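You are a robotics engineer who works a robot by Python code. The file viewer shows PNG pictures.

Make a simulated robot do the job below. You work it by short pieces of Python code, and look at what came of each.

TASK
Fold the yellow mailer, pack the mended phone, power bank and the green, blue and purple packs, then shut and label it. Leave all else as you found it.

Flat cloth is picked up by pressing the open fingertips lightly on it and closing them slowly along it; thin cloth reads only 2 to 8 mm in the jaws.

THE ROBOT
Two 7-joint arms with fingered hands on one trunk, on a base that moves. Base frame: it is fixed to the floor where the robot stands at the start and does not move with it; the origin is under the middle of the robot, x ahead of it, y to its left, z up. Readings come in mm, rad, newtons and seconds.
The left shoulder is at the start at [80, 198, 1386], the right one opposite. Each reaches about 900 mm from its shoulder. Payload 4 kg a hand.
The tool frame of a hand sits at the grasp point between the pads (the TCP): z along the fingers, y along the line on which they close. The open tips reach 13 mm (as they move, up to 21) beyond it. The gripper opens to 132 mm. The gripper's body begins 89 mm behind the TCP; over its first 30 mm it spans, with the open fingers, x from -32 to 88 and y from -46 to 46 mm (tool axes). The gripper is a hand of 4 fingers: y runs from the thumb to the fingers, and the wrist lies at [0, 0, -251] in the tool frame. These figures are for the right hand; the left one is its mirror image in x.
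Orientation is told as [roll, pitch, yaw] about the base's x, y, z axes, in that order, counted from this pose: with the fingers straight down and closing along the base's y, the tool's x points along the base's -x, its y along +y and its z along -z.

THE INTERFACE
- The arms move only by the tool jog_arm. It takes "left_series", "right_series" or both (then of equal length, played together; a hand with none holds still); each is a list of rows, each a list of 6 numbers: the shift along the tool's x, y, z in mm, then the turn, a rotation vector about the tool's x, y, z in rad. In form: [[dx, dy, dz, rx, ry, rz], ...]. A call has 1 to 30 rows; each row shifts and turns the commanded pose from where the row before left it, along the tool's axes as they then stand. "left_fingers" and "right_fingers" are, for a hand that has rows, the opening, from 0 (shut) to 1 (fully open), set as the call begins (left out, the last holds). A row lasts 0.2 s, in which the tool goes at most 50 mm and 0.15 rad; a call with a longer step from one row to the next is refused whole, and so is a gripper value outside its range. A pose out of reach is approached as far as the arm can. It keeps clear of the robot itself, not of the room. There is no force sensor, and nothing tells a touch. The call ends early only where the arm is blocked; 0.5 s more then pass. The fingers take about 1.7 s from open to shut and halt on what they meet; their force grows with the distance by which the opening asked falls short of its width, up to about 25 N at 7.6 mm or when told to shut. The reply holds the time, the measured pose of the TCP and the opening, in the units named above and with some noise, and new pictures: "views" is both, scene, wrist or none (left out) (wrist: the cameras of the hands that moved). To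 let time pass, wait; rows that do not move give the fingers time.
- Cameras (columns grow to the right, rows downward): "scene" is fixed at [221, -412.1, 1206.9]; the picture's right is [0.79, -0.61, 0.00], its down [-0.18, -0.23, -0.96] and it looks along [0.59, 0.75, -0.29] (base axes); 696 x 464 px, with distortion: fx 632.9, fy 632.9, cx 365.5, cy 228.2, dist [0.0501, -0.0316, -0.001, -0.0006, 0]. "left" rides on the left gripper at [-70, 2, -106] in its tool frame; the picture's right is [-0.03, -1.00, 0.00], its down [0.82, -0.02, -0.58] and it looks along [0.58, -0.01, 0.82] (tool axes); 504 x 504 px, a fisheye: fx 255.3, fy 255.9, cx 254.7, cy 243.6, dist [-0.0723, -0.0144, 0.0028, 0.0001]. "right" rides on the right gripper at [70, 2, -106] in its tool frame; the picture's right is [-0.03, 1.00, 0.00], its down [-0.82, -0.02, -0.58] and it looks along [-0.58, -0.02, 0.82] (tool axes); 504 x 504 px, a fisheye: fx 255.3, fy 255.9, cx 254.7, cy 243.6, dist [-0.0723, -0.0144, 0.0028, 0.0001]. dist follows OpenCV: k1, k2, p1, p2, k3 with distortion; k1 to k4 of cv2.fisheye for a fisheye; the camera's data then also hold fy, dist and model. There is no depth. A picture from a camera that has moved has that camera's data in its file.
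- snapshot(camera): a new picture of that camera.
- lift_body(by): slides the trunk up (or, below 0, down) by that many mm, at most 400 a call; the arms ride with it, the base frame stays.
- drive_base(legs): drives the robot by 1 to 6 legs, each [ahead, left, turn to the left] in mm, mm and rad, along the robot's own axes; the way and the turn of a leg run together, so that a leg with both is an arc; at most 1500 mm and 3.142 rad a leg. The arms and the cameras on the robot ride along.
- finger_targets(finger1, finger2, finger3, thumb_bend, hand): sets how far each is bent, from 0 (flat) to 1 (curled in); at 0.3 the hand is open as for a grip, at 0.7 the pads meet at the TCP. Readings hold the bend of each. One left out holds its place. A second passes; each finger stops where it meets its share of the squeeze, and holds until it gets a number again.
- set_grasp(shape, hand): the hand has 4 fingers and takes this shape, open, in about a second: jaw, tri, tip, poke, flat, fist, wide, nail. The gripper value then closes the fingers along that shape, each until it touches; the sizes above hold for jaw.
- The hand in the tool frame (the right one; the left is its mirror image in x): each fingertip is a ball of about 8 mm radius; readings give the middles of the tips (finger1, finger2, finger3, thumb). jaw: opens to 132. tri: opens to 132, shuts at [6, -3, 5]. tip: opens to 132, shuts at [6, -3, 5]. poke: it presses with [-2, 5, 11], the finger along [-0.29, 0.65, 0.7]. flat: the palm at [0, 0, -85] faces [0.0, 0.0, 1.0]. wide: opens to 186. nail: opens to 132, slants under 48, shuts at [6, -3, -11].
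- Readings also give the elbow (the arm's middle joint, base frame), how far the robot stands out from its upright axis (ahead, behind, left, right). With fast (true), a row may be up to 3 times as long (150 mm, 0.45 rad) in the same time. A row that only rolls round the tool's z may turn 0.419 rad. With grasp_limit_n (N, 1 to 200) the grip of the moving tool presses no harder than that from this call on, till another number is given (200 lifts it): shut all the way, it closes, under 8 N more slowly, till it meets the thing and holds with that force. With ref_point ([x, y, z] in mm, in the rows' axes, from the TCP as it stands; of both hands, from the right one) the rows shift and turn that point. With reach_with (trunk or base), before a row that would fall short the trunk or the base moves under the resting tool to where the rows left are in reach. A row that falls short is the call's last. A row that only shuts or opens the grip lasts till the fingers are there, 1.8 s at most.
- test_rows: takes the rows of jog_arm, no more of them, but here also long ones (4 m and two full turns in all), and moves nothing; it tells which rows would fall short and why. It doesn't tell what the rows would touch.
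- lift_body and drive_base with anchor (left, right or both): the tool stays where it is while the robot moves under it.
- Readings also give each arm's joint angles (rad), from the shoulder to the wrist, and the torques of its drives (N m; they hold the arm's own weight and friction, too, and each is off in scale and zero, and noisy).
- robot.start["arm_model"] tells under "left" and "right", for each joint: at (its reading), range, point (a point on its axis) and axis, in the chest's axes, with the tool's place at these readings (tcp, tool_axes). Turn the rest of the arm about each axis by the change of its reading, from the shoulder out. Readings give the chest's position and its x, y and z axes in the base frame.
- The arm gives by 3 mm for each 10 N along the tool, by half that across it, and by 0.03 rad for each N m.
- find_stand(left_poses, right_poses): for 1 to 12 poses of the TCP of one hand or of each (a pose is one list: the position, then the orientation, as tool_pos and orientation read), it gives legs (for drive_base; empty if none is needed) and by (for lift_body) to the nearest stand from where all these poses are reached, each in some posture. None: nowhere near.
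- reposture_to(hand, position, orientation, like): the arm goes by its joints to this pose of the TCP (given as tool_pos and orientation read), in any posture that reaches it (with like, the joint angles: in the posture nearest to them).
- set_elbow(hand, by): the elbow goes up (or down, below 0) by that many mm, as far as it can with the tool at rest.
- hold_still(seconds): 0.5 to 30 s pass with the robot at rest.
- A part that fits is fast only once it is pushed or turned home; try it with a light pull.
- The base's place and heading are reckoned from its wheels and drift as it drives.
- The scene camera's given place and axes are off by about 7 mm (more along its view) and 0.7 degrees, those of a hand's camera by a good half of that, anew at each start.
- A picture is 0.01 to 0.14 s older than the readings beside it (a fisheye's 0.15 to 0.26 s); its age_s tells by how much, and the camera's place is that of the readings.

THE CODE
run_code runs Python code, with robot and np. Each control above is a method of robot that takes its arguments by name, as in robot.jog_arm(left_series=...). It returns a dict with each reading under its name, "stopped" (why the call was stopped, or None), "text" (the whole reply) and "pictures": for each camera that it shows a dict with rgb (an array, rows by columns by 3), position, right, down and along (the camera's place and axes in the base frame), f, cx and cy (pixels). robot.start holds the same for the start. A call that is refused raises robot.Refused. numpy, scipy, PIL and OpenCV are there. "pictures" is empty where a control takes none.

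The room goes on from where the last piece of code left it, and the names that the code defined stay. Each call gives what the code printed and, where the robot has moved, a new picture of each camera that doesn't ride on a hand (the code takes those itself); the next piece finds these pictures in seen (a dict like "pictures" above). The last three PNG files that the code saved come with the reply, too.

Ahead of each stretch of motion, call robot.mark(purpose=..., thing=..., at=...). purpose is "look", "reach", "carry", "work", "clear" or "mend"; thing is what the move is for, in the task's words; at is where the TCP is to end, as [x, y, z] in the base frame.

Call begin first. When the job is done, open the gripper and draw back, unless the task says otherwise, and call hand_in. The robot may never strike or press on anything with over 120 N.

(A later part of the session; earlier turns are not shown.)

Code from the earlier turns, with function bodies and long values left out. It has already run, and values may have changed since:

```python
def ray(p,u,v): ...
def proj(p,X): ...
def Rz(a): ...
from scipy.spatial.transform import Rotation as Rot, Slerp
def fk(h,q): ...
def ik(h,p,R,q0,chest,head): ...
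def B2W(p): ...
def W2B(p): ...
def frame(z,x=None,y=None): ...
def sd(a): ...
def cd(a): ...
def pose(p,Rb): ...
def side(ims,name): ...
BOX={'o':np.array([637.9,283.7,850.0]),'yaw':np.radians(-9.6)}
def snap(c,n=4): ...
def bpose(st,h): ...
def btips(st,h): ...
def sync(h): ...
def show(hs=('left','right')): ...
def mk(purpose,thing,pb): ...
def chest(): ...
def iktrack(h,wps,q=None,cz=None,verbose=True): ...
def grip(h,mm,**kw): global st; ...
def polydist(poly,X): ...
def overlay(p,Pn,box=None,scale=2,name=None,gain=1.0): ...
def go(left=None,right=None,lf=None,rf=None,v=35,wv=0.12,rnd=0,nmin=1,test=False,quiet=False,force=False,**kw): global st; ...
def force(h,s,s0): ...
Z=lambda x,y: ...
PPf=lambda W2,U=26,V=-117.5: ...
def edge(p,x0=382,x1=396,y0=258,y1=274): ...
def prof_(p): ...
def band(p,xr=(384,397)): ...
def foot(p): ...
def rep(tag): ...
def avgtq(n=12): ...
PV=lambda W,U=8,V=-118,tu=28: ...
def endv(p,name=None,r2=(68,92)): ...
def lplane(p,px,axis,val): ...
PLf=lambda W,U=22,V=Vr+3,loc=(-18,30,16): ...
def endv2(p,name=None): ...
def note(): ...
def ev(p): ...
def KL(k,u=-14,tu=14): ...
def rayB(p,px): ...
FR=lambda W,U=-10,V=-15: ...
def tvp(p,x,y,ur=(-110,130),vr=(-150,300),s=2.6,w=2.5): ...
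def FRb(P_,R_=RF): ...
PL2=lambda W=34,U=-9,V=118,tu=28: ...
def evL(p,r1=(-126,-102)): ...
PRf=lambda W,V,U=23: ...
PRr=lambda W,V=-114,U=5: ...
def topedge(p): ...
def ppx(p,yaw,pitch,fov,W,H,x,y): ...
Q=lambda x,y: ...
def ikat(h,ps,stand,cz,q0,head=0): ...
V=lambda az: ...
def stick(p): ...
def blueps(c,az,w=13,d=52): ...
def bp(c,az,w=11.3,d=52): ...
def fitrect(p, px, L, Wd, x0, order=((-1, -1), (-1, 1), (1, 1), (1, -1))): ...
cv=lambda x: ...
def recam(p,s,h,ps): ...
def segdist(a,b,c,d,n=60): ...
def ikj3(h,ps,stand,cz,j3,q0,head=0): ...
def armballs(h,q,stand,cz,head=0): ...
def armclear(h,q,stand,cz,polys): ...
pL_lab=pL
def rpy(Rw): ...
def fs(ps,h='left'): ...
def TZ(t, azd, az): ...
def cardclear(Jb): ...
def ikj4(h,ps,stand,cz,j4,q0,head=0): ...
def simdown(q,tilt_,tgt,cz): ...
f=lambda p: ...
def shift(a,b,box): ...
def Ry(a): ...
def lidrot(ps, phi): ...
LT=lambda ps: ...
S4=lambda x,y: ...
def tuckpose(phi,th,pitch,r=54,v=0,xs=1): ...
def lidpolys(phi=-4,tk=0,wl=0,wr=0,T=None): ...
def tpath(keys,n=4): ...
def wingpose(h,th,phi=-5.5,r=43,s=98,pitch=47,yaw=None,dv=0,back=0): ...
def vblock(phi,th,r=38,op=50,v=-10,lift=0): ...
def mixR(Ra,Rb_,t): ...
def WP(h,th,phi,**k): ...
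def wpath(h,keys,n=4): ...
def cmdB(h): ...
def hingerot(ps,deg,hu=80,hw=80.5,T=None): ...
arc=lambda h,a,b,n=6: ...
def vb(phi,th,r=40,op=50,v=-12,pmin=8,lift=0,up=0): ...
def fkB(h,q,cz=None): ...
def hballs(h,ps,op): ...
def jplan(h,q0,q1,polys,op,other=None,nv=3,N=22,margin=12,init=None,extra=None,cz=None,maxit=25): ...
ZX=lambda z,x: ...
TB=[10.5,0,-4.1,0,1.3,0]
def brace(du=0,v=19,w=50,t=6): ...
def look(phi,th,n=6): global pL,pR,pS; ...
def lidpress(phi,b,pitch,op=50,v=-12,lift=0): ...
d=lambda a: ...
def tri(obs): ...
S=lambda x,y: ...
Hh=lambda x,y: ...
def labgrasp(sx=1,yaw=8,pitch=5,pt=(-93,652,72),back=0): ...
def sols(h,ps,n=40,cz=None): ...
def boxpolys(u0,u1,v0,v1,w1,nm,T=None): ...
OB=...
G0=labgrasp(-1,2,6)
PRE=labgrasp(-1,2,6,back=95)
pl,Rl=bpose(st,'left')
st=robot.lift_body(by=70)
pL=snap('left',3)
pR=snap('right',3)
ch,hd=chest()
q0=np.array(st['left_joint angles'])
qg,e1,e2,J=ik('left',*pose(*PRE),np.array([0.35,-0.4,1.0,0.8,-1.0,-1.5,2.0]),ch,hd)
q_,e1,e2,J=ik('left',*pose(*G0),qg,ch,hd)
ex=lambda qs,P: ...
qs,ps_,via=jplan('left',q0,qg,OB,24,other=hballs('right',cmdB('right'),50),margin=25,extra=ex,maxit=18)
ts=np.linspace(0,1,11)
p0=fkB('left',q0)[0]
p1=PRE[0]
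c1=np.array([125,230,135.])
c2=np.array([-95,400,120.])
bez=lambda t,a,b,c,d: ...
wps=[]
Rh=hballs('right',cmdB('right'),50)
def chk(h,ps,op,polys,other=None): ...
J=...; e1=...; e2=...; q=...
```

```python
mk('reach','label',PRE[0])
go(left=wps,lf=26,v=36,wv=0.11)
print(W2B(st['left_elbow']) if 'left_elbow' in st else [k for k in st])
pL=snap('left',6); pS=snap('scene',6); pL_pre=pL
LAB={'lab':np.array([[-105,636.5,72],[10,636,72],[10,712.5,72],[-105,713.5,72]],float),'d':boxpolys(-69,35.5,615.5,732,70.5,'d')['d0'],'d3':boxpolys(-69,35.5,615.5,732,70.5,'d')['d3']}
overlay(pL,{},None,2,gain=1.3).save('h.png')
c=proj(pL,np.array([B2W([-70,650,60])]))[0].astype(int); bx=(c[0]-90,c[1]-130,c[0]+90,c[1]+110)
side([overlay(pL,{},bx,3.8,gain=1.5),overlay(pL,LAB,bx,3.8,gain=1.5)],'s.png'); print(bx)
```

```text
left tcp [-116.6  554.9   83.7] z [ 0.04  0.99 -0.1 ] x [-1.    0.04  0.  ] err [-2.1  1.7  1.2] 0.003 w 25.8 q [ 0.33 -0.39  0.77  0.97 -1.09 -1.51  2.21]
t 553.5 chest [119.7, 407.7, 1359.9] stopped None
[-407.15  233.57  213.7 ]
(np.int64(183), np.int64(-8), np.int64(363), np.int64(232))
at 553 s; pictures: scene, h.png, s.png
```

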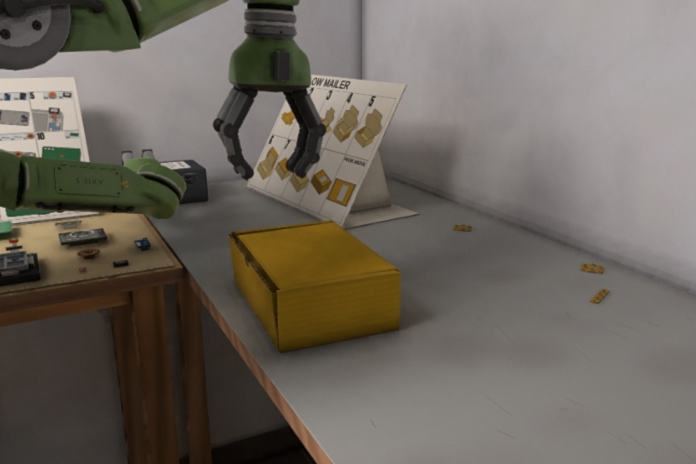

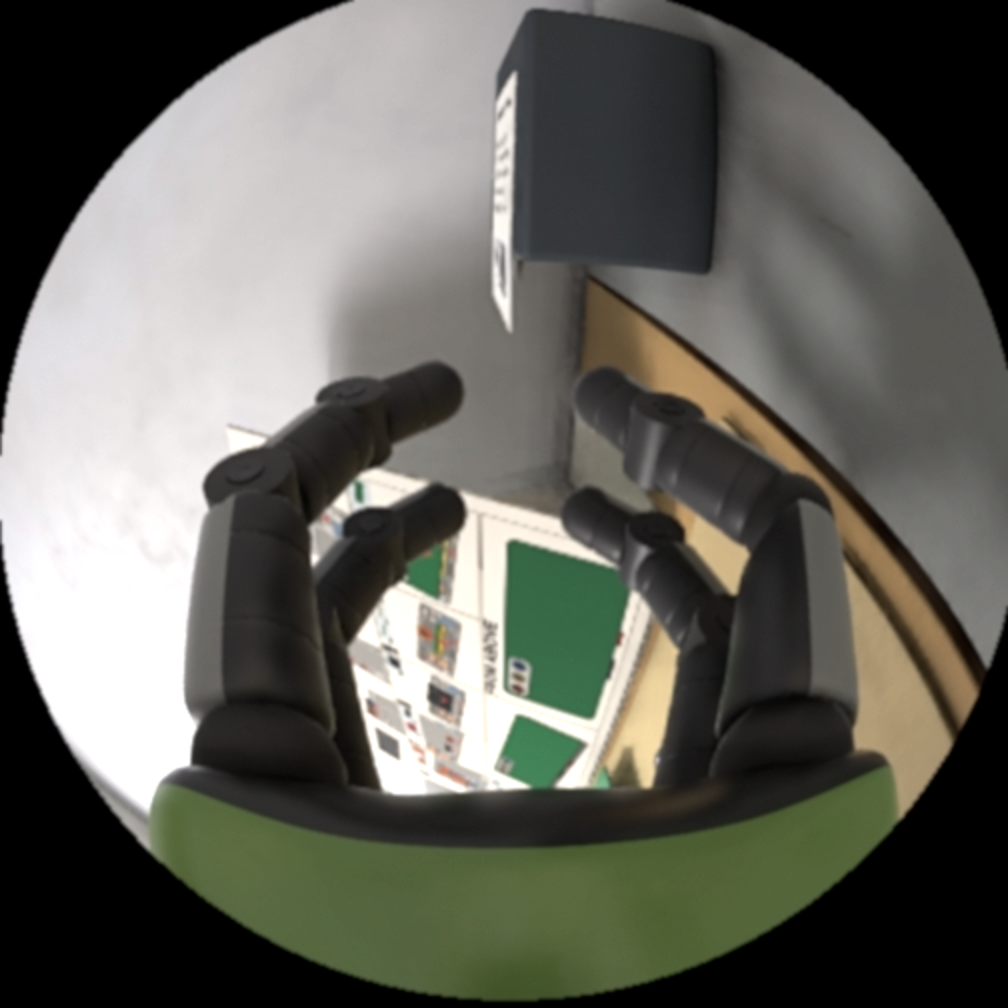

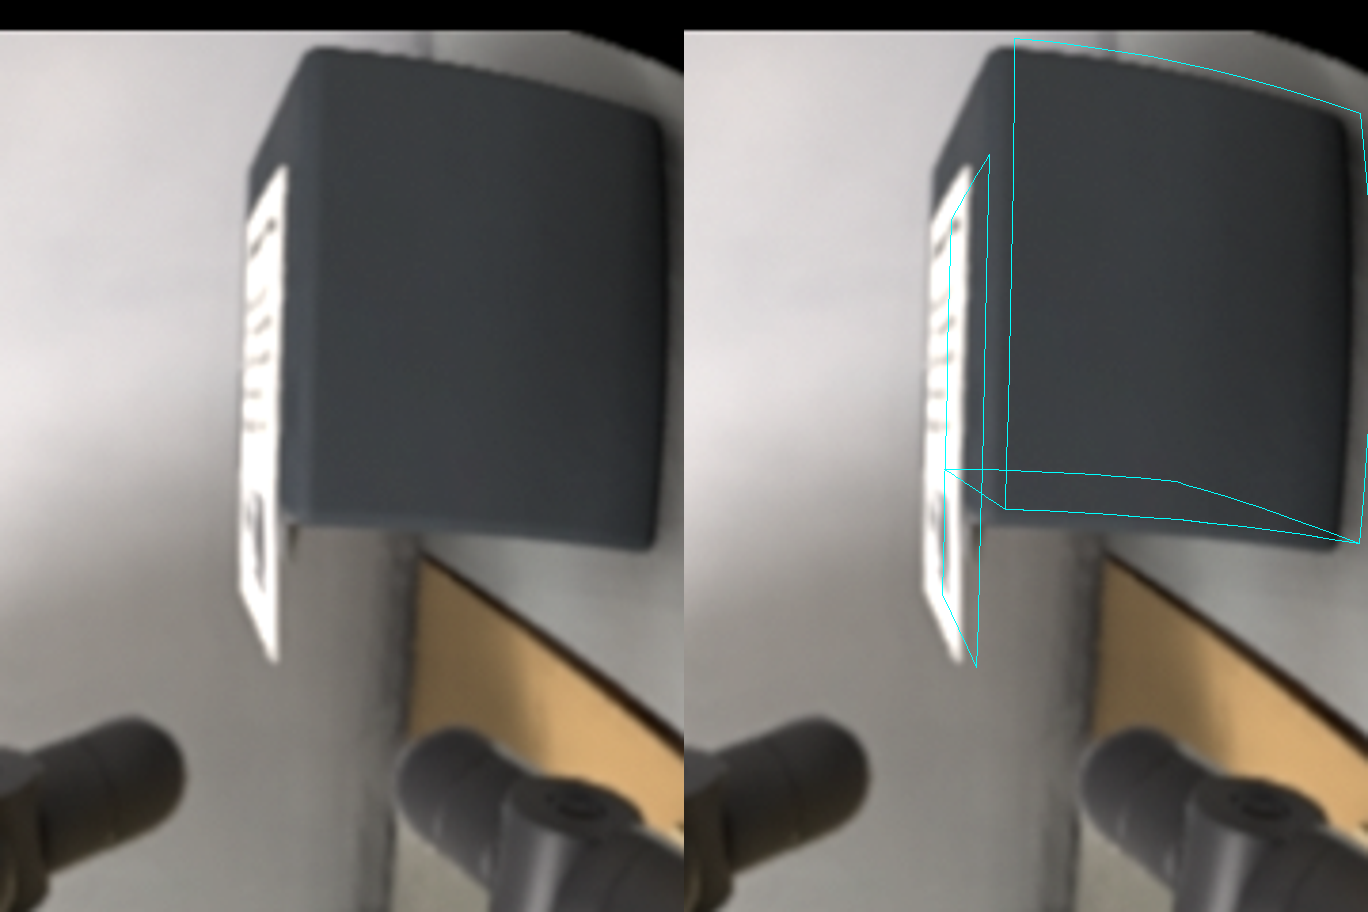

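```python
Q=lambda x,y:(x/3.8+183-.5,y/3.8-8-.5)
for n,q_,h_ in [('lab u-,v+',(240,592),(1190,428)),('lab u-,v-',(276,662),(1243,215)),('lab u+,v-',(286,167),(872,177)),('lab u+,v+',(248,225),(846,408)),
               ('disp top u+,v-',(314,46),(790,105)),('disp top u-,v-',(302,524),(1143,135)),('disp bot u-,v-',(655,550),(1093,62)),('bar',(292,558),(1172,172))]:
    print(n,tri([(pL_pre,Q(*q_)),(pL_lab,Hh(*h_))]))
overlay(pL,{},(235,110,285,175),14,gain=2.0).save('s.png')
print(btips(st,'left') if btips.__code__.co_argcount==2 else btips('left'))
tp=btips(st,'left'); 
for k in (tp if not isinstance(tp,dict) else tp.values()): print(proj(pL,np.array([B2W(k)]))[0]*2)
```

```text
lab u-,v+ (array([-103.2,  711.2,   77.4]), [0.4, 0.4])
lab u-,v- (array([-103.2,  635.4,   75.5]), [0.2, 0.2])
lab u+,v- (array([  8.8, 636.2,  75.1]), [2.4, 2.4])
lab u+,v+ (array([  9.7, 712. ,  76.7]), [1.6, 1.6])
disp top u+,v- (array([ 34.5, 616.6,  73.1]), [1.1, 1.1])
disp top u-,v- (array([-69.3, 615.2,  73. ]), [2.6, 2.6])
disp bot u-,v- (array([-70. , 614.3,   4.9]), [0.9, 0.9])
bar (array([-78.7, 625.2,  73.8]), [1.1, 1.1])
[[ -97.81  561.81  104.54]
 [-134.7   562.92  103.26]
 [-134.85  558.76   62.47]
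 [ -98.06  557.95   61.81]]
[424.31 391.99]
[437.25 512.74]
[582.74 515.29]
[599.69 395.27]
at 553 s; pictures: s.png
```

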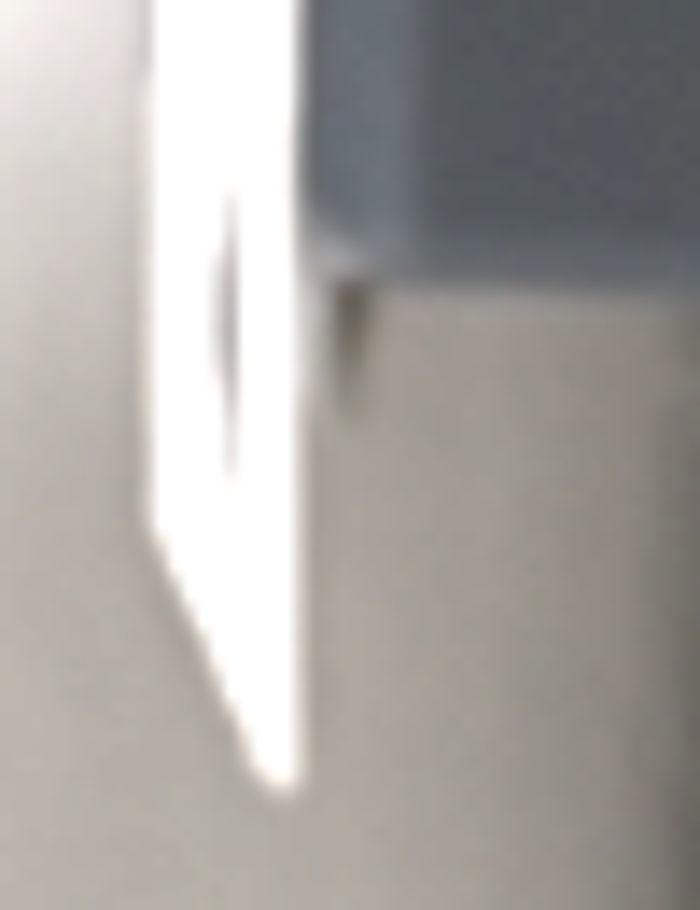

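```python
G0=labgrasp(-1,2,6,pt=(-92.5,649,74.6))
mk('reach','label',G0[0])
go(left=[G0],v=22)
print(btips(st,'left'))
pL=snap('left',6); pL_g=pL
LAB={'lab':np.array([[-103.5,635.5,75.3],[9.5,636,75.3],[9.5,712,76],[-103.5,711.5,76.5]],float)}
bx=(150,20,370,290)
side([overlay(pL,{},bx,3.1,gain=1.5),overlay(pL,LAB,bx,3.1,gain=1.5)],'s.png')
```

```text
left tcp [-110.5  645.4   76.4] z [ 0.04  0.99 -0.1 ] x [-1.    0.04 -0.  ] err [0.2 0.8 1.3] 0.003 w 25.8 q [ 0.58 -0.22  0.69  0.86 -1.26 -1.21  2.13]
t 555.7 chest [120.1, 408.1, 1359.9] stopped None
[[ -91.74  652.29   97.26]
 [-128.62  653.41   95.94]
 [-128.73  649.24   55.15]
 [ -91.94  648.43   54.53]]
at 556 s; pictures: scene, s.png
```

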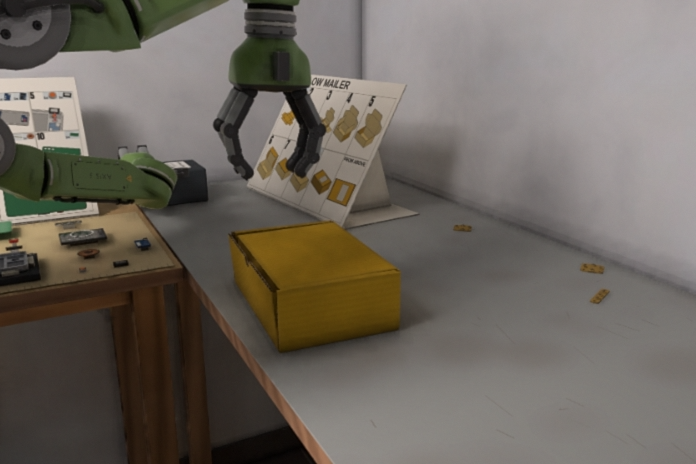

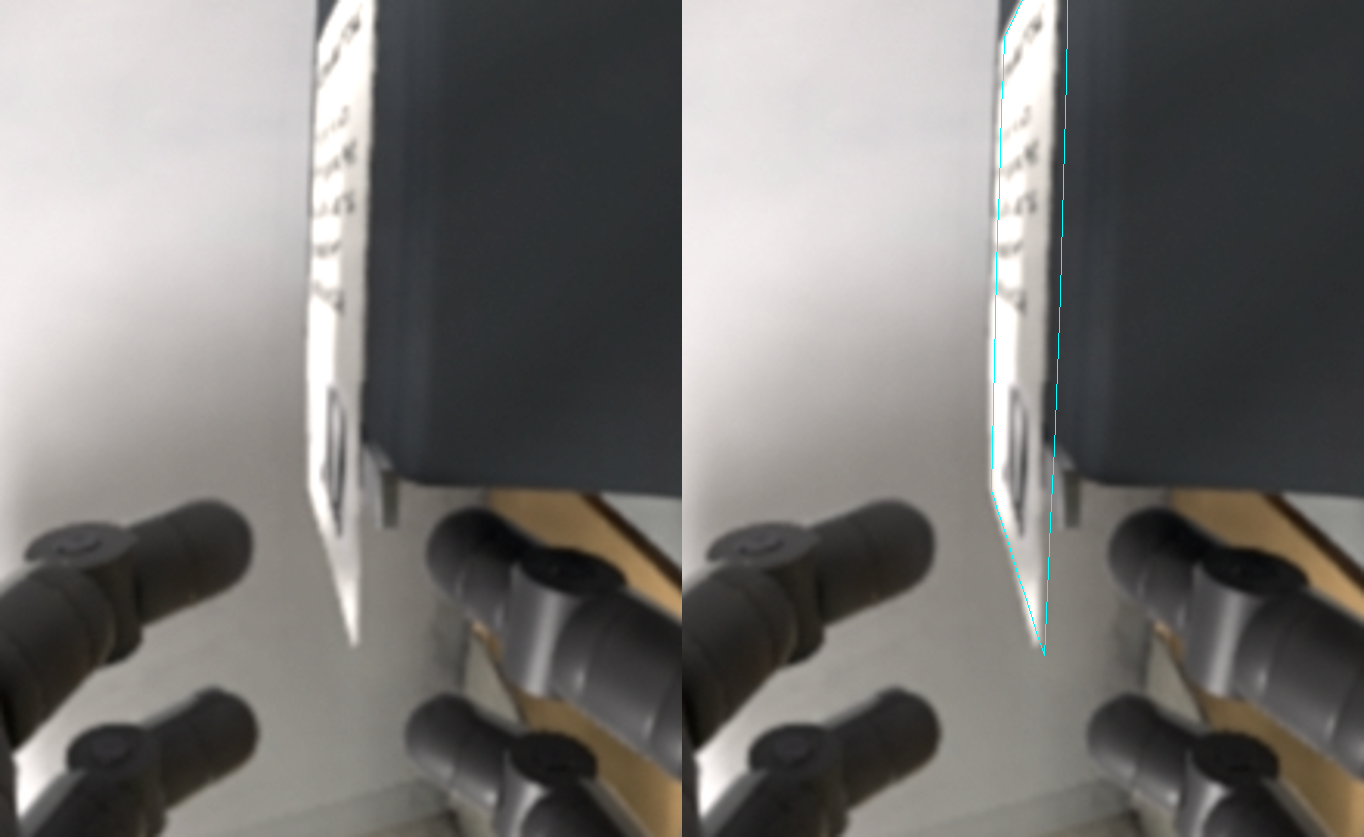

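```python
s0=st
mk('reach','label (pinch)',G0[0])
grip('left',0,grasp_limit_n=20)
print(btips(st,'left'),force('left',st,s0))
pL=snap('left',6); pL_c=pL
side([overlay(pL,{},bx,3.1,gain=1.5),overlay(pL,LAB,bx,3.1,gain=1.5)],'s.png')
```

```text
left width 0.1 None
[[ -91.66  652.08   82.47]
 [-127.94  653.42   82.32]
 [-127.77  652.09   71.3 ]
 [ -91.9   650.65   70.35]] (array([ 0.9, -1. , -0.4]), 1.4)
at 557 s; pictures: scene, s.png
```

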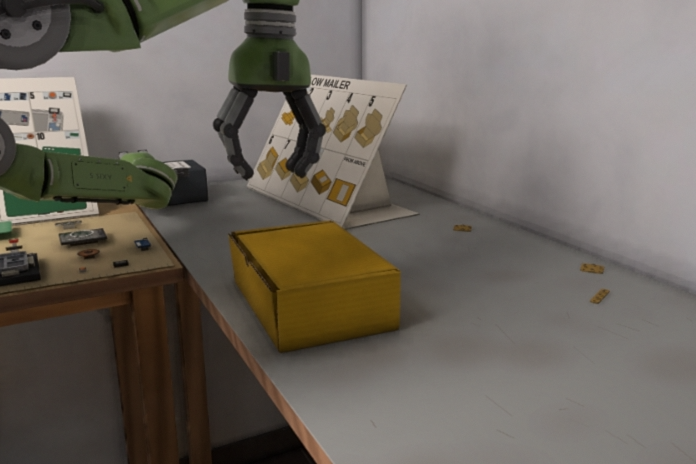

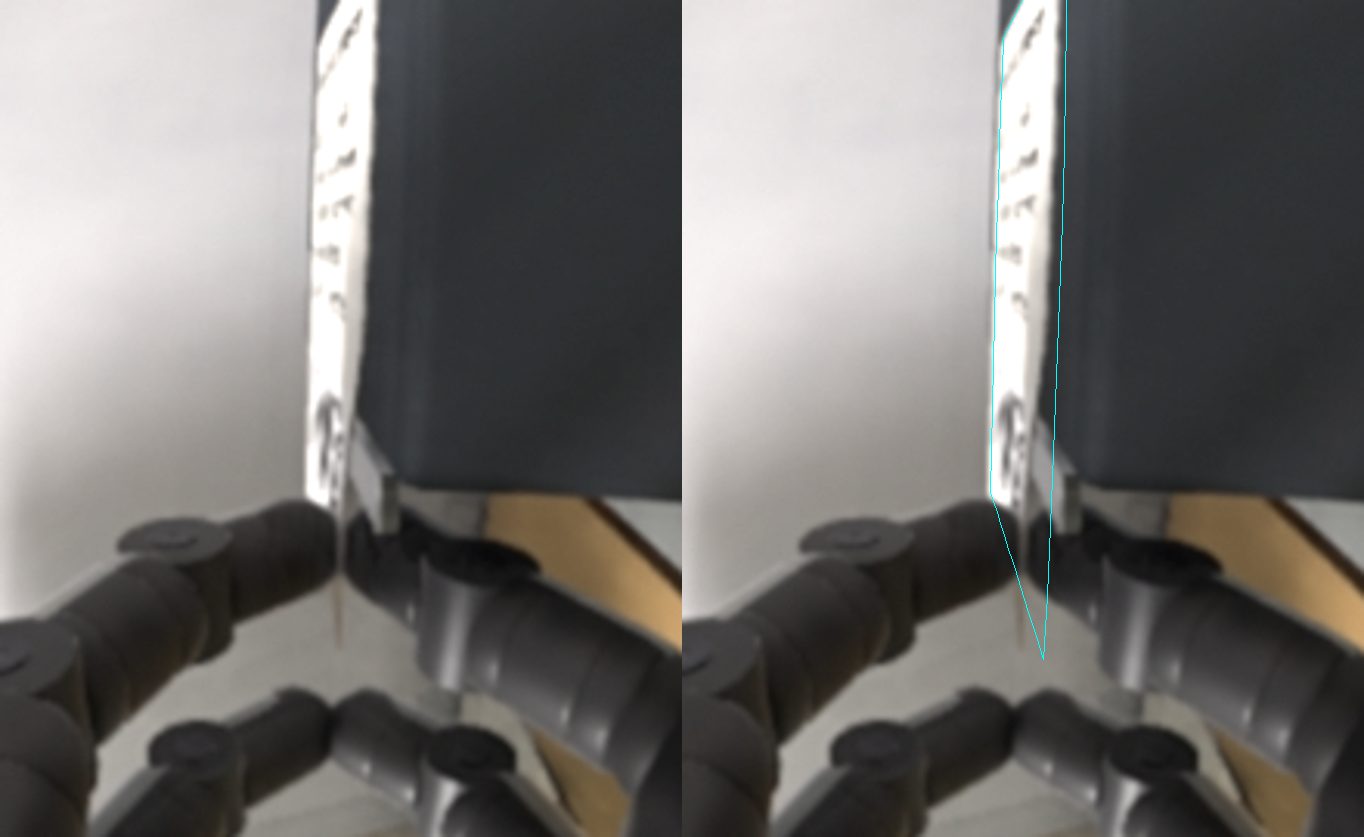

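```python
Pc,Rc_=cmdB('left'); PIN=Pc+Rc_@[-18,0,5]; print(PIN)
def peel(du,dw,roll,dv=0):
    Rm=Rot.from_rotvec(np.radians(roll)*np.array([0,1.,0])).as_matrix(); Rb=Rm@Rc_
    return (PIN+[du,dv,dw]-Rb@[-18,0,5],Rb)
print(peel(0,0,20)[1][:,0])
s0=st
mk('work','label (peel it off the dispenser)',peel(8,30,18)[0])
go(left=[peel(2.5,14,10),peel(8,30,18)],v=7,wv=0.06)
print(btips(st,'left'),force('left',st,s0))
pL=snap('left',4); pS=snap('scene',6)
side([overlay(pL,{},None,1.6,gain=1.3),overlay(pS,{},(100,110,230,230),4.5,gain=1.4)],'s.png')
```

```text
[-92.5 649.   74.6]
[-0.94  0.03  0.34]
left tcp [-100.6  644.7  111.9] z [-0.    0.99 -0.11] x [-0.95  0.03  0.31] err [1.  0.1 1.2] 0.003 w 0.1 q [ 0.55 -0.24  0.81  0.85 -1.17 -1.29  1.74]
t 559.1 chest [120.9, 407.5, 1358.3] stopped None
[[ -82.32  648.18  110.94]
 [-116.13  651.13  122.5 ]
 [-119.09  649.1   113.22]
 [ -85.18  647.54  100.52]] (array([-0.2,  2.8,  0.8]), 2.9)
at 559 s; pictures: scene, s.png
```

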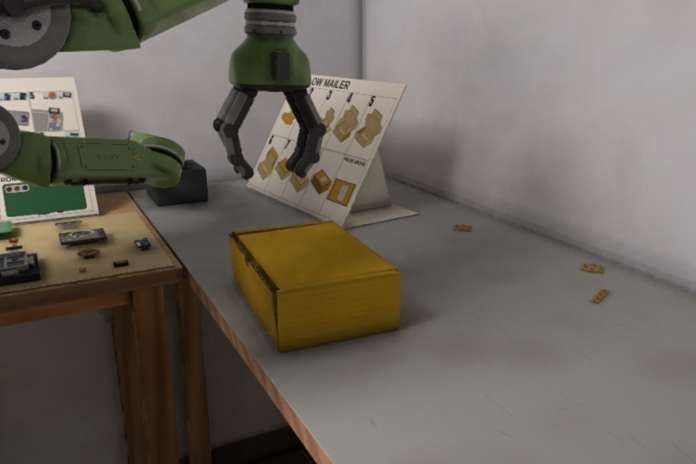

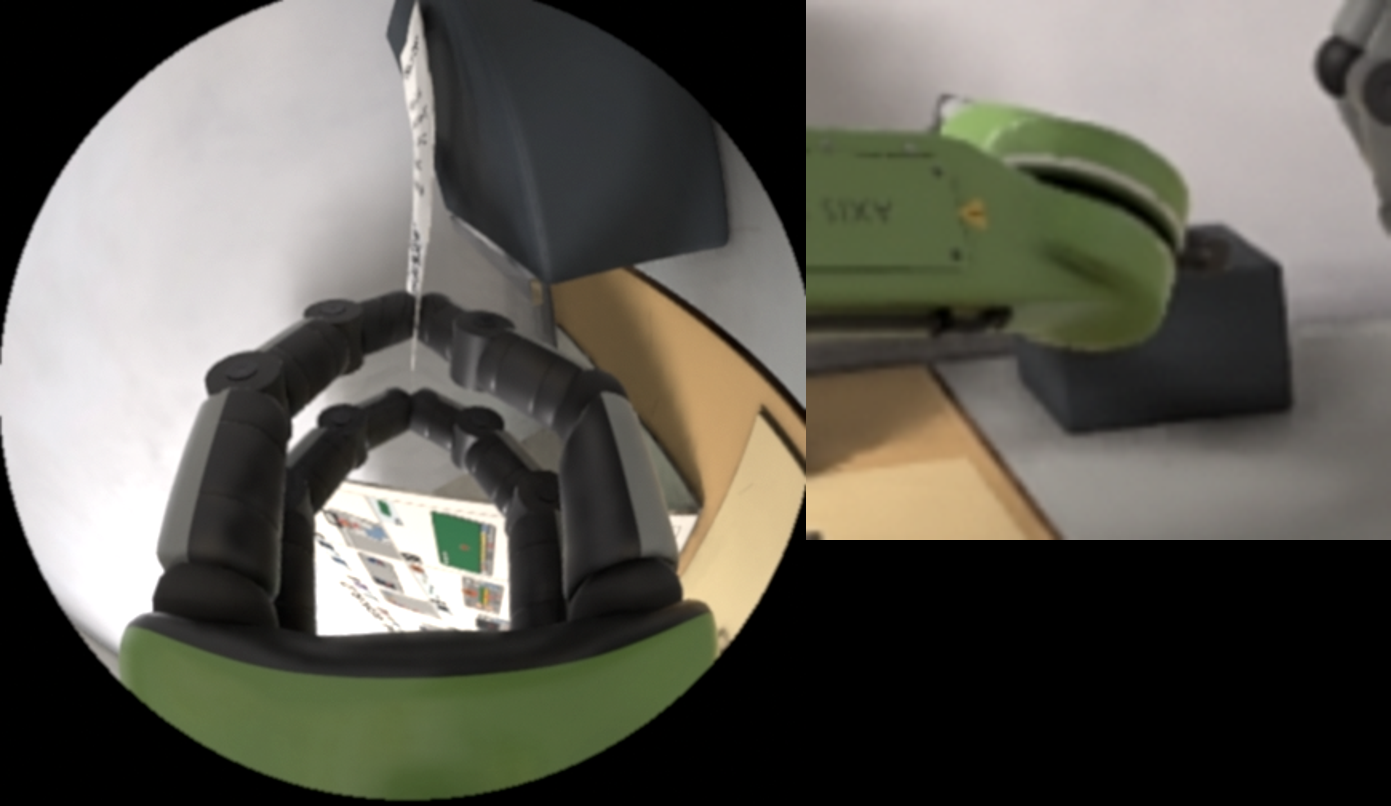

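```python
mk('work','label (peel it off the dispenser)',peel(22,85,22,-12)[0])
go(left=[peel(17,54,26),peel(22,85,22,-12)],v=9,wv=0.06)
print(btips(st,'left'),force('left',st,s0))
pL=snap('left',4); pS=snap('scene',6); pL_free=pL
side([overlay(pL,{},None,1.6,gain=1.3),overlay(pS,{},(100,90,230,230),4.5,gain=1.4)],'s.png')
```

```text
left tcp [-86.8 632.5 167.8] z [-0.01  0.99 -0.11] x [-0.93  0.04  0.38] err [ 0.4 -0.2  0.9] 0.004 w 0.1 q [ 0.5  -0.3   0.93  0.93 -1.07 -1.36  1.53]
t 561.1 chest [120.9, 407.5, 1358.4] stopped None
[[ -68.6   635.86  165.45]
 [-101.43  638.94  179.51]
 [-105.09  636.89  170.48]
 [ -72.23  635.19  155.28]] (array([-1.2,  0.3,  2. ]), 2.3)
at 561 s; pictures: scene, s.png
```

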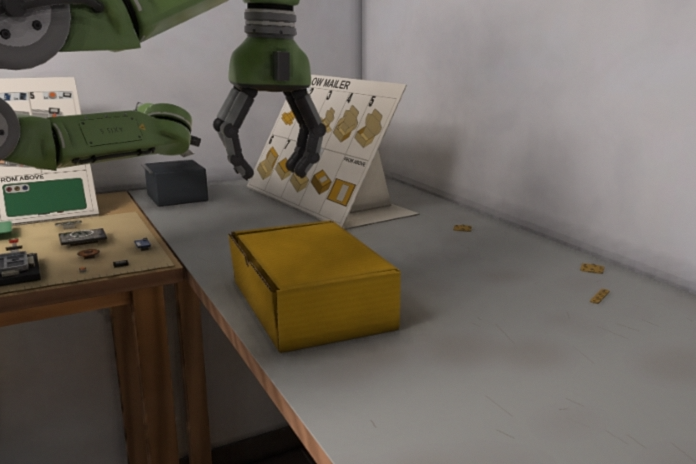

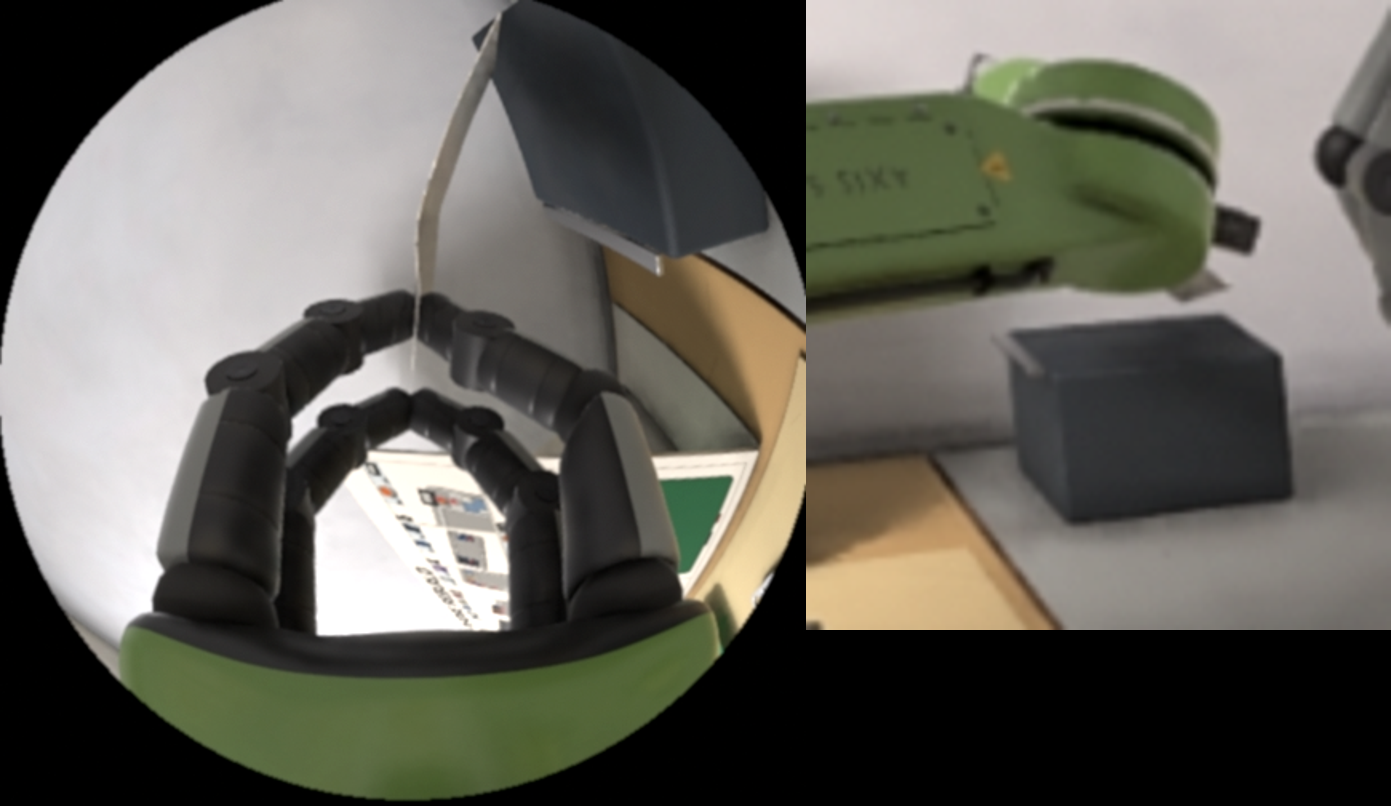

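```python
def labpose(u,v,w,roll=22,pitch=6,yaw=-2):
    # pinch point in box-local coordinates; hand points along +u, label hangs to -v
    Rb=frame((cd(pitch),0,-sd(pitch)),x=(0,1,0))
    Rb=Rz(np.radians(yaw))@Rot.from_rotvec(np.radians(roll)*np.array([1.,0,0])).as_matrix()@Rb
    return LT((np.array([u,v,w],float)-Rb@[-18,0,5],Rb))
def rpress(c,w,u=5,tilt=0):
    Rb=frame((0,sd(tilt),-cd(tilt)),x=(0,1,0)); return LT((np.array([u,c,w],float),Rb))
HOV=labpose(-18,26,160); print(HOV, cmdB('left'))
ch,hd=chest(); q=np.array(st['left_joint angles']); pA,RA=cmdB('left')
RH=rpress(-88,165,tilt=12); Rh=hballs('right',RH,24)
wl=[]
for t in np.linspace(0,1,9)[1:]:
    ps=(bez(t,pA,np.array([-60,520,200.]),np.array([10,220,200.]),HOV[0]),mixR(RA,HOV[1],t)); wl.append(ps)
    q,e1,e2,J=ik('left',*pose(*ps),q,ch,hd)
    print(q.round(2),round(e1,1),ps[0].round(),ps[1][:,2].round(2),'elb',W2B(J[3]).round(),'fore',W2B(J[4]).round(),'wr',W2B(J[5]).round(),chk('left',ps,0,OB,Rh))
for ps in [labpose(-18,35,128)]:
    q,e1,e2,J=ik('left',*pose(*ps),q,ch,hd)
    print(q.round(2),round(e1,1),ps[0].round(),ps[1][:,2].round(2),'elb',W2B(J[3]).round(),'fore',W2B(J[4]).round(),'wr',W2B(J[5]).round(),chk('left',ps,16,OB,hballs('right',rpress(-63,94,tilt=12),24)))
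iktrack('right',[RH,rpress(-63,94,tilt=12),rpress(30,94)])
P=go(left=wl,right=[RH],v=36,wv=0.11,test=True)
```

```text
(array([ -8.79,  44.15, 167.23]), array([[ 0.1 ,  0.06,  0.99],
       [ 0.92, -0.38, -0.07],
       [ 0.37,  0.92, -0.1 ]])) (array([-87.14, 632.66, 166.89]), array([[-0.93,  0.38, -0.01],
       [ 0.03,  0.1 ,  0.99],
       [ 0.37,  0.92, -0.11]]))
[ 0.43 -0.53  1.02  1.12 -1.09 -1.21  1.42] 0.0 [-75. 582. 178.] [ 0.2   0.97 -0.11] elb [-413.  234.  232.] fore [-320.  267.  199.] wr [-125.  337.  205.] disptop:88 table:129 other:331
[ 0.31 -0.73  1.06  1.28 -1.11 -1.12  1.36] 0.0 [-61. 518. 186.] [ 0.39  0.91 -0.11] elb [-458.  220.  236.] fore [-361.  242.  204.] wr [-159.  288.  212.] parts:118 table:137 other:298
[ 0.14 -0.87  1.07  1.4  -1.12 -1.07  1.35] 0.0 [-45. 443. 190.] [ 0.57  0.82 -0.11] elb [-494.  222.  243.] fore [-396.  227.  210.] wr [-189.  238.  217.] parts:123 table:141 other:270
[-0.07 -0.95  1.07  1.47 -1.14 -1.07  1.37] 0.0 [-31. 362. 192.] [ 0.72  0.68 -0.1 ] elb [-515.  238.  248.] fore [-418.  223.  214.] wr [-213.  191.  218.] parts:127 table:143 other:248
[-0.28 -0.97  1.06  1.49 -1.15 -1.08  1.39] 0.0 [-18. 278. 190.] [ 0.85  0.52 -0.1 ] elb [-517.  256.  250.] fore [-425.  221.  214.] wr [-231.  147.  216.] box3:81 table:141 other:211
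[-0.46 -0.94  1.05  1.46 -1.16 -1.04  1.39] 0.0 [ -9. 194. 186.] [ 0.94  0.34 -0.1 ] elb [-506.  268.  247.] fore [-422.  217.  211.] wr [-245.  110.  211.] boxtop:72 table:137 other:153
[-0.59 -0.9   1.04  1.42 -1.2  -0.95  1.36] 0.0 [ -6. 115. 178.] [ 0.99  0.14 -0.1 ] elb [-492.  270.  243.] fore [-416.  210.  205.] wr [-253.   81.  203.] boxtop:48 table:129 other:111
[-0.67 -0.85  1.02  1.37 -1.25 -0.79  1.33] 0.0 [ -9.  44. 167.] [ 0.99 -0.07 -0.1 ] elb [-481.  268.  238.] fore [-410.  202.  199.] wr [-258.   61.  192.] boxtop:37 table:118 other:73
[-0.64 -0.8   0.92  1.34 -1.36 -0.75  1.43] 0.0 [ -8.  53. 135.] [ 0.99 -0.07 -0.1 ] elb [-483.  267.  229.] fore [-413.  206.  182.] wr [-258.   70.  160.] boxtop:2 table:83 other:58
right [  9. -88. 165.] [-0.14  0.03  1.32  0.58  1.15 -2.43  1.13] 0.0 0.0 elbow [-293. -158.  338.] wrist [   6. -140.  411.]
right [ 11. -63.  94.] [-0.19  0.03  1.12  0.65  0.98 -2.19  1.  ] 0.0 0.0 elbow [-296. -149.  305.] wrist [   7. -115.  340.]
right [18. 30. 94.] [-0.47  0.29  0.95  0.5   0.76 -2.17  1.22] 0.0 0.0 elbow [-266.  -86.  327.] wrist [ 18.  30. 345.]
19 rows every row is in reach
at 561 s; pictures: scene
```

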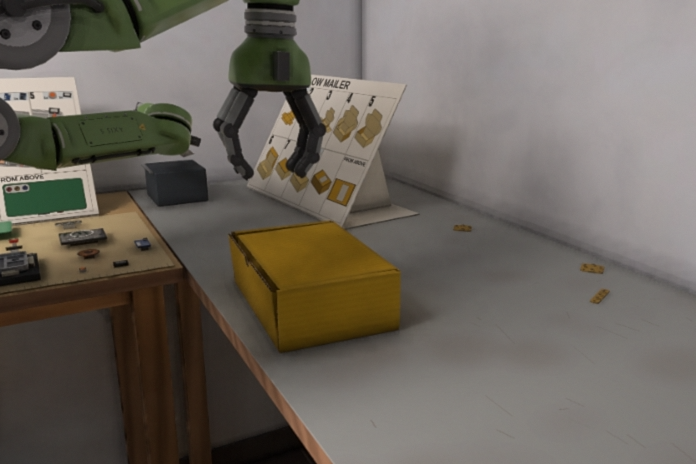

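```python
q=np.array(st['left_joint angles']); wl=[]
for t in np.linspace(0,1,10)[1:]:
    ps=(bez(t,pA,np.array([20,490,205.]),np.array([130,270,200.]),HOV[0]),mixR(RA,HOV[1],t**1.25)); wl.append(ps)
    q,e1,e2,J=ik('left',*pose(*ps),q,ch,hd)
    tip=ps[0]+ps[1]@[-112,-32,60]
    print(q.round(2),round(e1,1),ps[0].round(),'tip',tip.round(),'elb',W2B(J[3]).round(),'fore',W2B(J[4]).round(),'wr',W2B(J[5]).round(),chk('left',ps,0,OB,Rh))
P=go(left=wl,right=[RH],v=36,wv=0.11,test=True)
```

```text
[ 0.38 -0.35  0.97  0.97 -1.04 -1.4   1.52] 0.0 [-52. 582. 178.] tip [ 45. 625. 100.] elb [-369.  245.  235.] fore [-275.  274.  201.] wr [-76. 334. 205.] disptop:88 table:129 other:315
[ 0.25 -0.41  1.    1.03 -1.04 -1.38  1.48] 0.0 [-18. 527. 186.] tip [ 84. 555. 108.] elb [-381.  234.  235.] fore [-283.  251.  204.] wr [-78. 284. 213.] disptop:125 table:137 other:267
[ 0.12 -0.48  1.03  1.08 -1.05 -1.34  1.45] 0.0 [ 12. 467. 191.] tip [117. 478. 114.] elb [-395.  227.  235.] fore [-295.  230.  205.] wr [-88. 238. 218.] boxtop:117 table:142 other:224
[-0.01 -0.54  1.05  1.13 -1.06 -1.28  1.41] 0.0 [ 35. 403. 194.] tip [141. 395. 116.] elb [-409.  223.  235.] fore [-310.  214.  206.] wr [-104.  195.  220.] boxtop:99 table:145 other:191
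[-0.13 -0.61  1.06  1.18 -1.08 -1.19  1.37] 0.0 [ 51. 336. 193.] tip [153. 308. 116.] elb [-425.  223.  236.] fore [-328.  202.  206.] wr [-125.  158.  219.] boxtop:92 table:144 other:170
[-0.25 -0.67  1.07  1.23 -1.11 -1.09  1.34] 0.0 [ 56. 265. 190.] tip [151. 218. 113.] elb [-442.  227.  236.] fore [-348.  195.  205.] wr [-152.  127.  216.] boxtop:76 table:141 other:163
[-0.37 -0.74  1.06  1.27 -1.15 -0.98  1.32] 0.0 [ 50. 193. 185.] tip [132. 127. 108.] elb [-458.  236.  237.] fore [-369.  193.  204.] wr [-183.  101.  210.] boxtop:63 table:136 other:133
[-0.51 -0.8   1.05  1.32 -1.19 -0.88  1.31] 0.0 [ 29. 119. 177.] tip [ 95.  37. 100.] elb [-472.  250.  238.] fore [-391.  195.  202.] wr [-218.   80.  202.] boxtop:47 table:128 other:93
[-0.67 -0.85  1.02  1.36 -1.25 -0.79  1.33] 0.0 [ -9.  44. 167.] tip [ 38. -51.  90.] elb [-481.  268.  238.] fore [-410.  202.  199.] wr [-258.   61.  192.] boxtop:37 table:118 other:73
19 rows every row is in reach
at 561 s; pictures: scene
```

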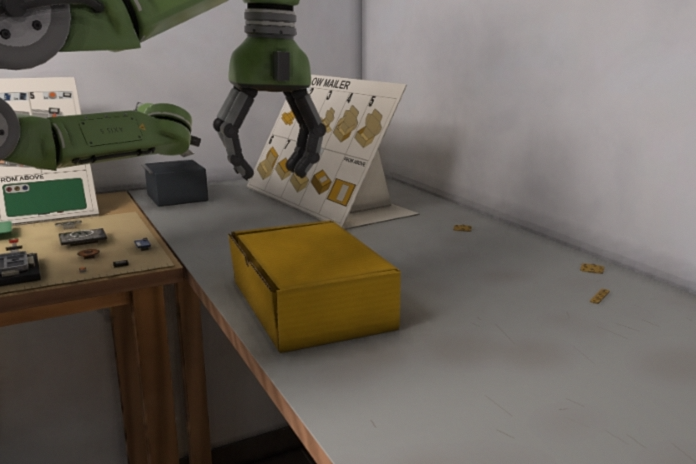

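```python
pl,Rl=bpose(st,'left')
for s_,h_ in [((193.5,153),(502/1.6,15/1.6)),((184,156),(492/1.6,75/1.6))]:
    X,e=tri([(pS,s_),(pL_free,h_)]); print(X,e,Rl.T@(X-pl))
def tipat(p,px,L):  # point on ray at distance L from the pinch
    d=Rz(-BOX['yaw'])@ray(p,*px); o=W2B(p['position']); c=pl+Rl@[-18,0,5]; b=(o-c)@d; t=-b+np.sqrt(b*b-((o-c)@(o-c)-L*L)); return o+t*d
for px,L in [((502/1.6,15/1.6),103),((492/1.6,75/1.6),119)]:
    X=tipat(pL_free,px,L); print(X.round(1),(Rl.T@(X-pl)).round(1))
overlay(pL_free,{},(220,0,380,240),4,gain=1.5).save('s.png')
```

```text
[ 13.5 624.  107.2] [0.7, 0.7] [-115.99  -18.58   -2.28]
[  4.1 688.5  92.1] [3.4, 3.4] [-110.63  -29.15   63.57]
[ 15.4 631.4 103.3] [-118.9  -20.7    5.5]
[  2.3 699.1  89.5] [-109.5  -31.1   74.4]
at 561 s; pictures: s.png
```

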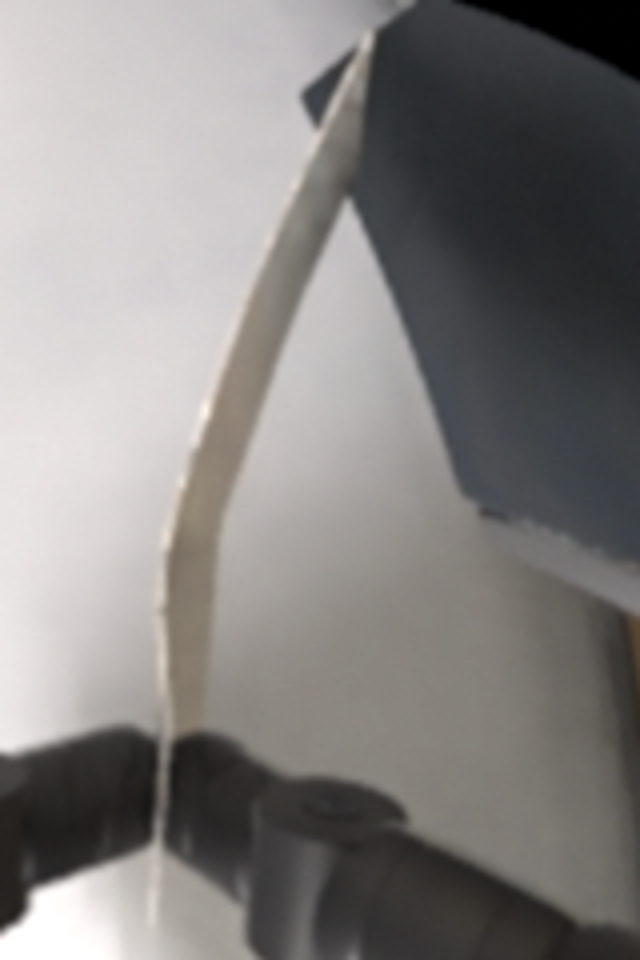

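```python
HOV=labpose(-18,26,172); RH=rpress(-92,170,tilt=12)
wl=[(bez(t,pA,np.array([20,490,210.]),np.array([130,270,215.]),HOV[0]),mixR(RA,HOV[1],t**1.25)) for t in np.linspace(0,1,10)[1:]]
mk('carry','label',HOV[0])
go(left=wl,right=[RH],rf=26,v=32,wv=0.10)
print(btips(st,'left'))
pL=snap('left',4); pS=snap('scene',8); pR=snap('right',4)
TGT={'t':np.array([LT((np.array(p,float),np.eye(3)))[0] for p in [(-32.5,-57.5,80),(43.5,-57.5,80),(43.5,57.5,80),(-32.5,57.5,80)]])}
side([overlay(pL,{},None,1.35,gain=1.3),overlay(pR,TGT,None,1.35)],'h.png')
overlay(pS,TGT,(200,120,420,320),4.5,gain=1.3).save('s.png')
```

```text
left tcp [ -9.7  44.3 179.6] z [ 0.99 -0.07 -0.09] x [0.1  0.92 0.37] err [-0.9  0.1  0.4] 0.004 w 0.1 q [-0.66 -0.83  0.96  1.44 -1.21 -0.79  1.27]
right tcp [  9.2 -93.6 171.1] z [ 0.01  0.2  -0.98] x [0.07 0.98 0.2 ] err [ 0.3 -1.4  1.1] 0.004 w 25.7 q [-0.13  0.03  1.31  0.6   1.16 -2.45  1.15]
t 566.5 chest [118.9, 407.1, 1365.2] stopped None
[[ -7.68  25.89 177.38]
 [ -2.41  58.47 191.38]
 [ -4.01  62.22 182.3 ]
 [ -7.98  28.88 167.69]]
at 567 s; pictures: scene, h.png, s.png
```

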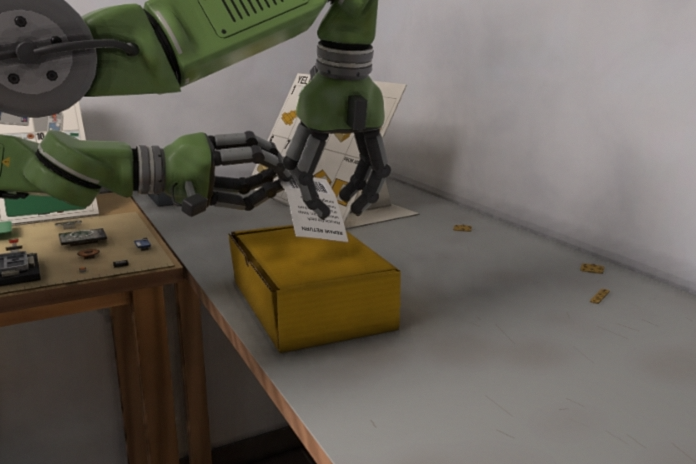

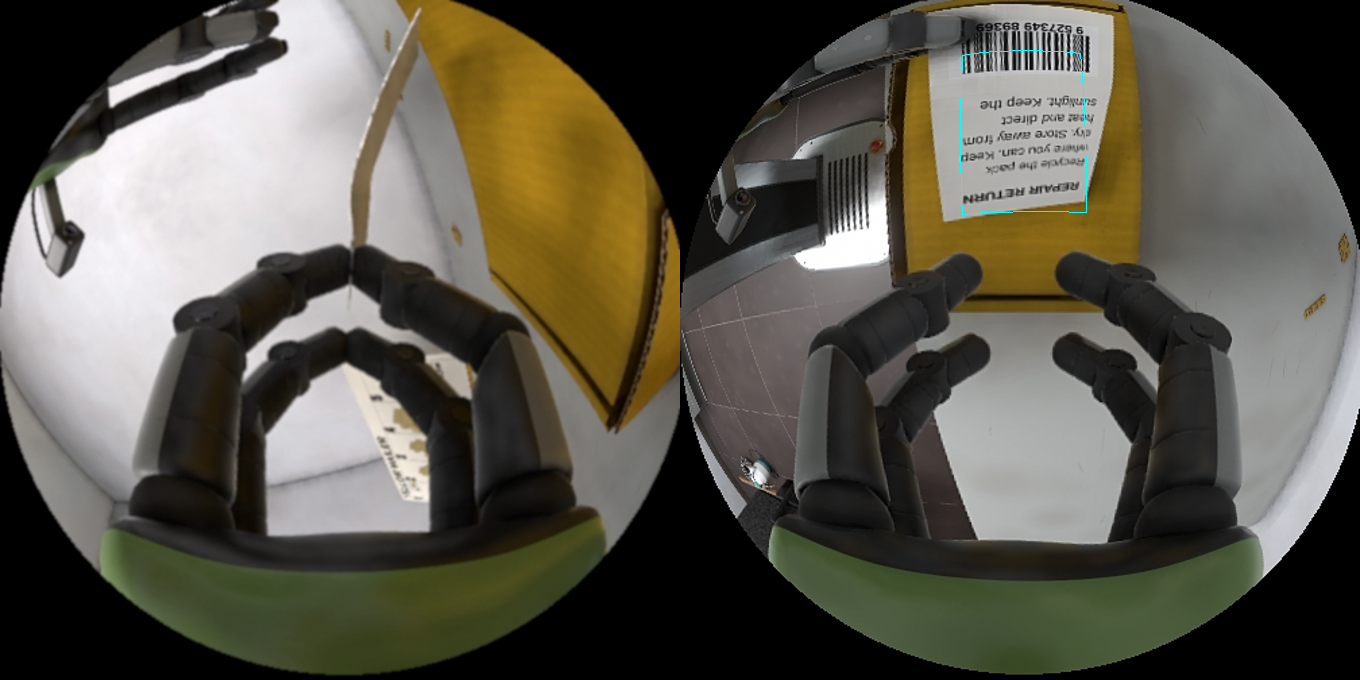

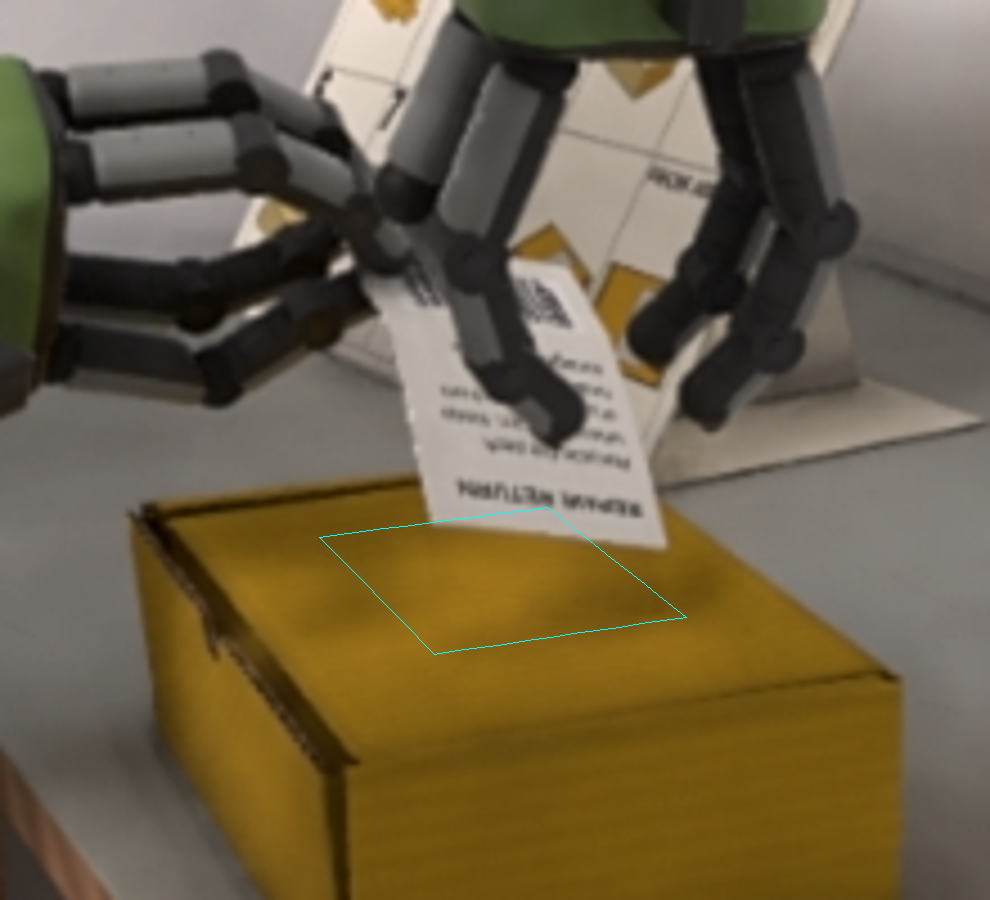

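```python
toL=lambda X:Rz(-np.radians(TB[2]))@(np.array(X)-[TB[0],TB[1],0])
S=lambda x,y:(x/4.5+200-.5,y/4.5+120-.5); Rr=lambda x,y:((x-680)/1.35-.5,y/1.35-.5)
for n,s_,r_ in [('near',(428,523),(944,222)),('far',(666,548),(1091,201)),('far grip end',(568,265),(1113,14))]:
    X,e=tri([(pS,S(*s_)),(pR,Rr(*r_))]); print(n,toL(X).round(1),e)
X,e=tri([(pL,(420/1.35-.5,9/1.35-.5)),(pR,Rr(944,222))]); print('near L/R',toL(X).round(1),e)
X,e=tri([(pL,(400/1.35-.5,96/1.35-.5)),(pR,Rr(1091,201))]); print('far L/R',toL(X).round(1),e)
LP=lidpolys(91,84,90,90)
overlay(pR,{'lid':LP['lid'],**TGT},(130,0,370,250),4,gain=1.3).save('s.png')
```

```text
near [-34.1 -58.7 119.1] [0.7, 0.7]
far [ 41.8 -49.2  99. ] [1.0, 1.0]
far grip end [ 46.4  46.3 162.3] [1.1, 1.1]
near L/R [-34.1 -58.2 121.8] [0.0, 0.0]
far L/R [ 39.  -39.1 120.9] [9.7, 9.7]
at 567 s; pictures: s.png
```

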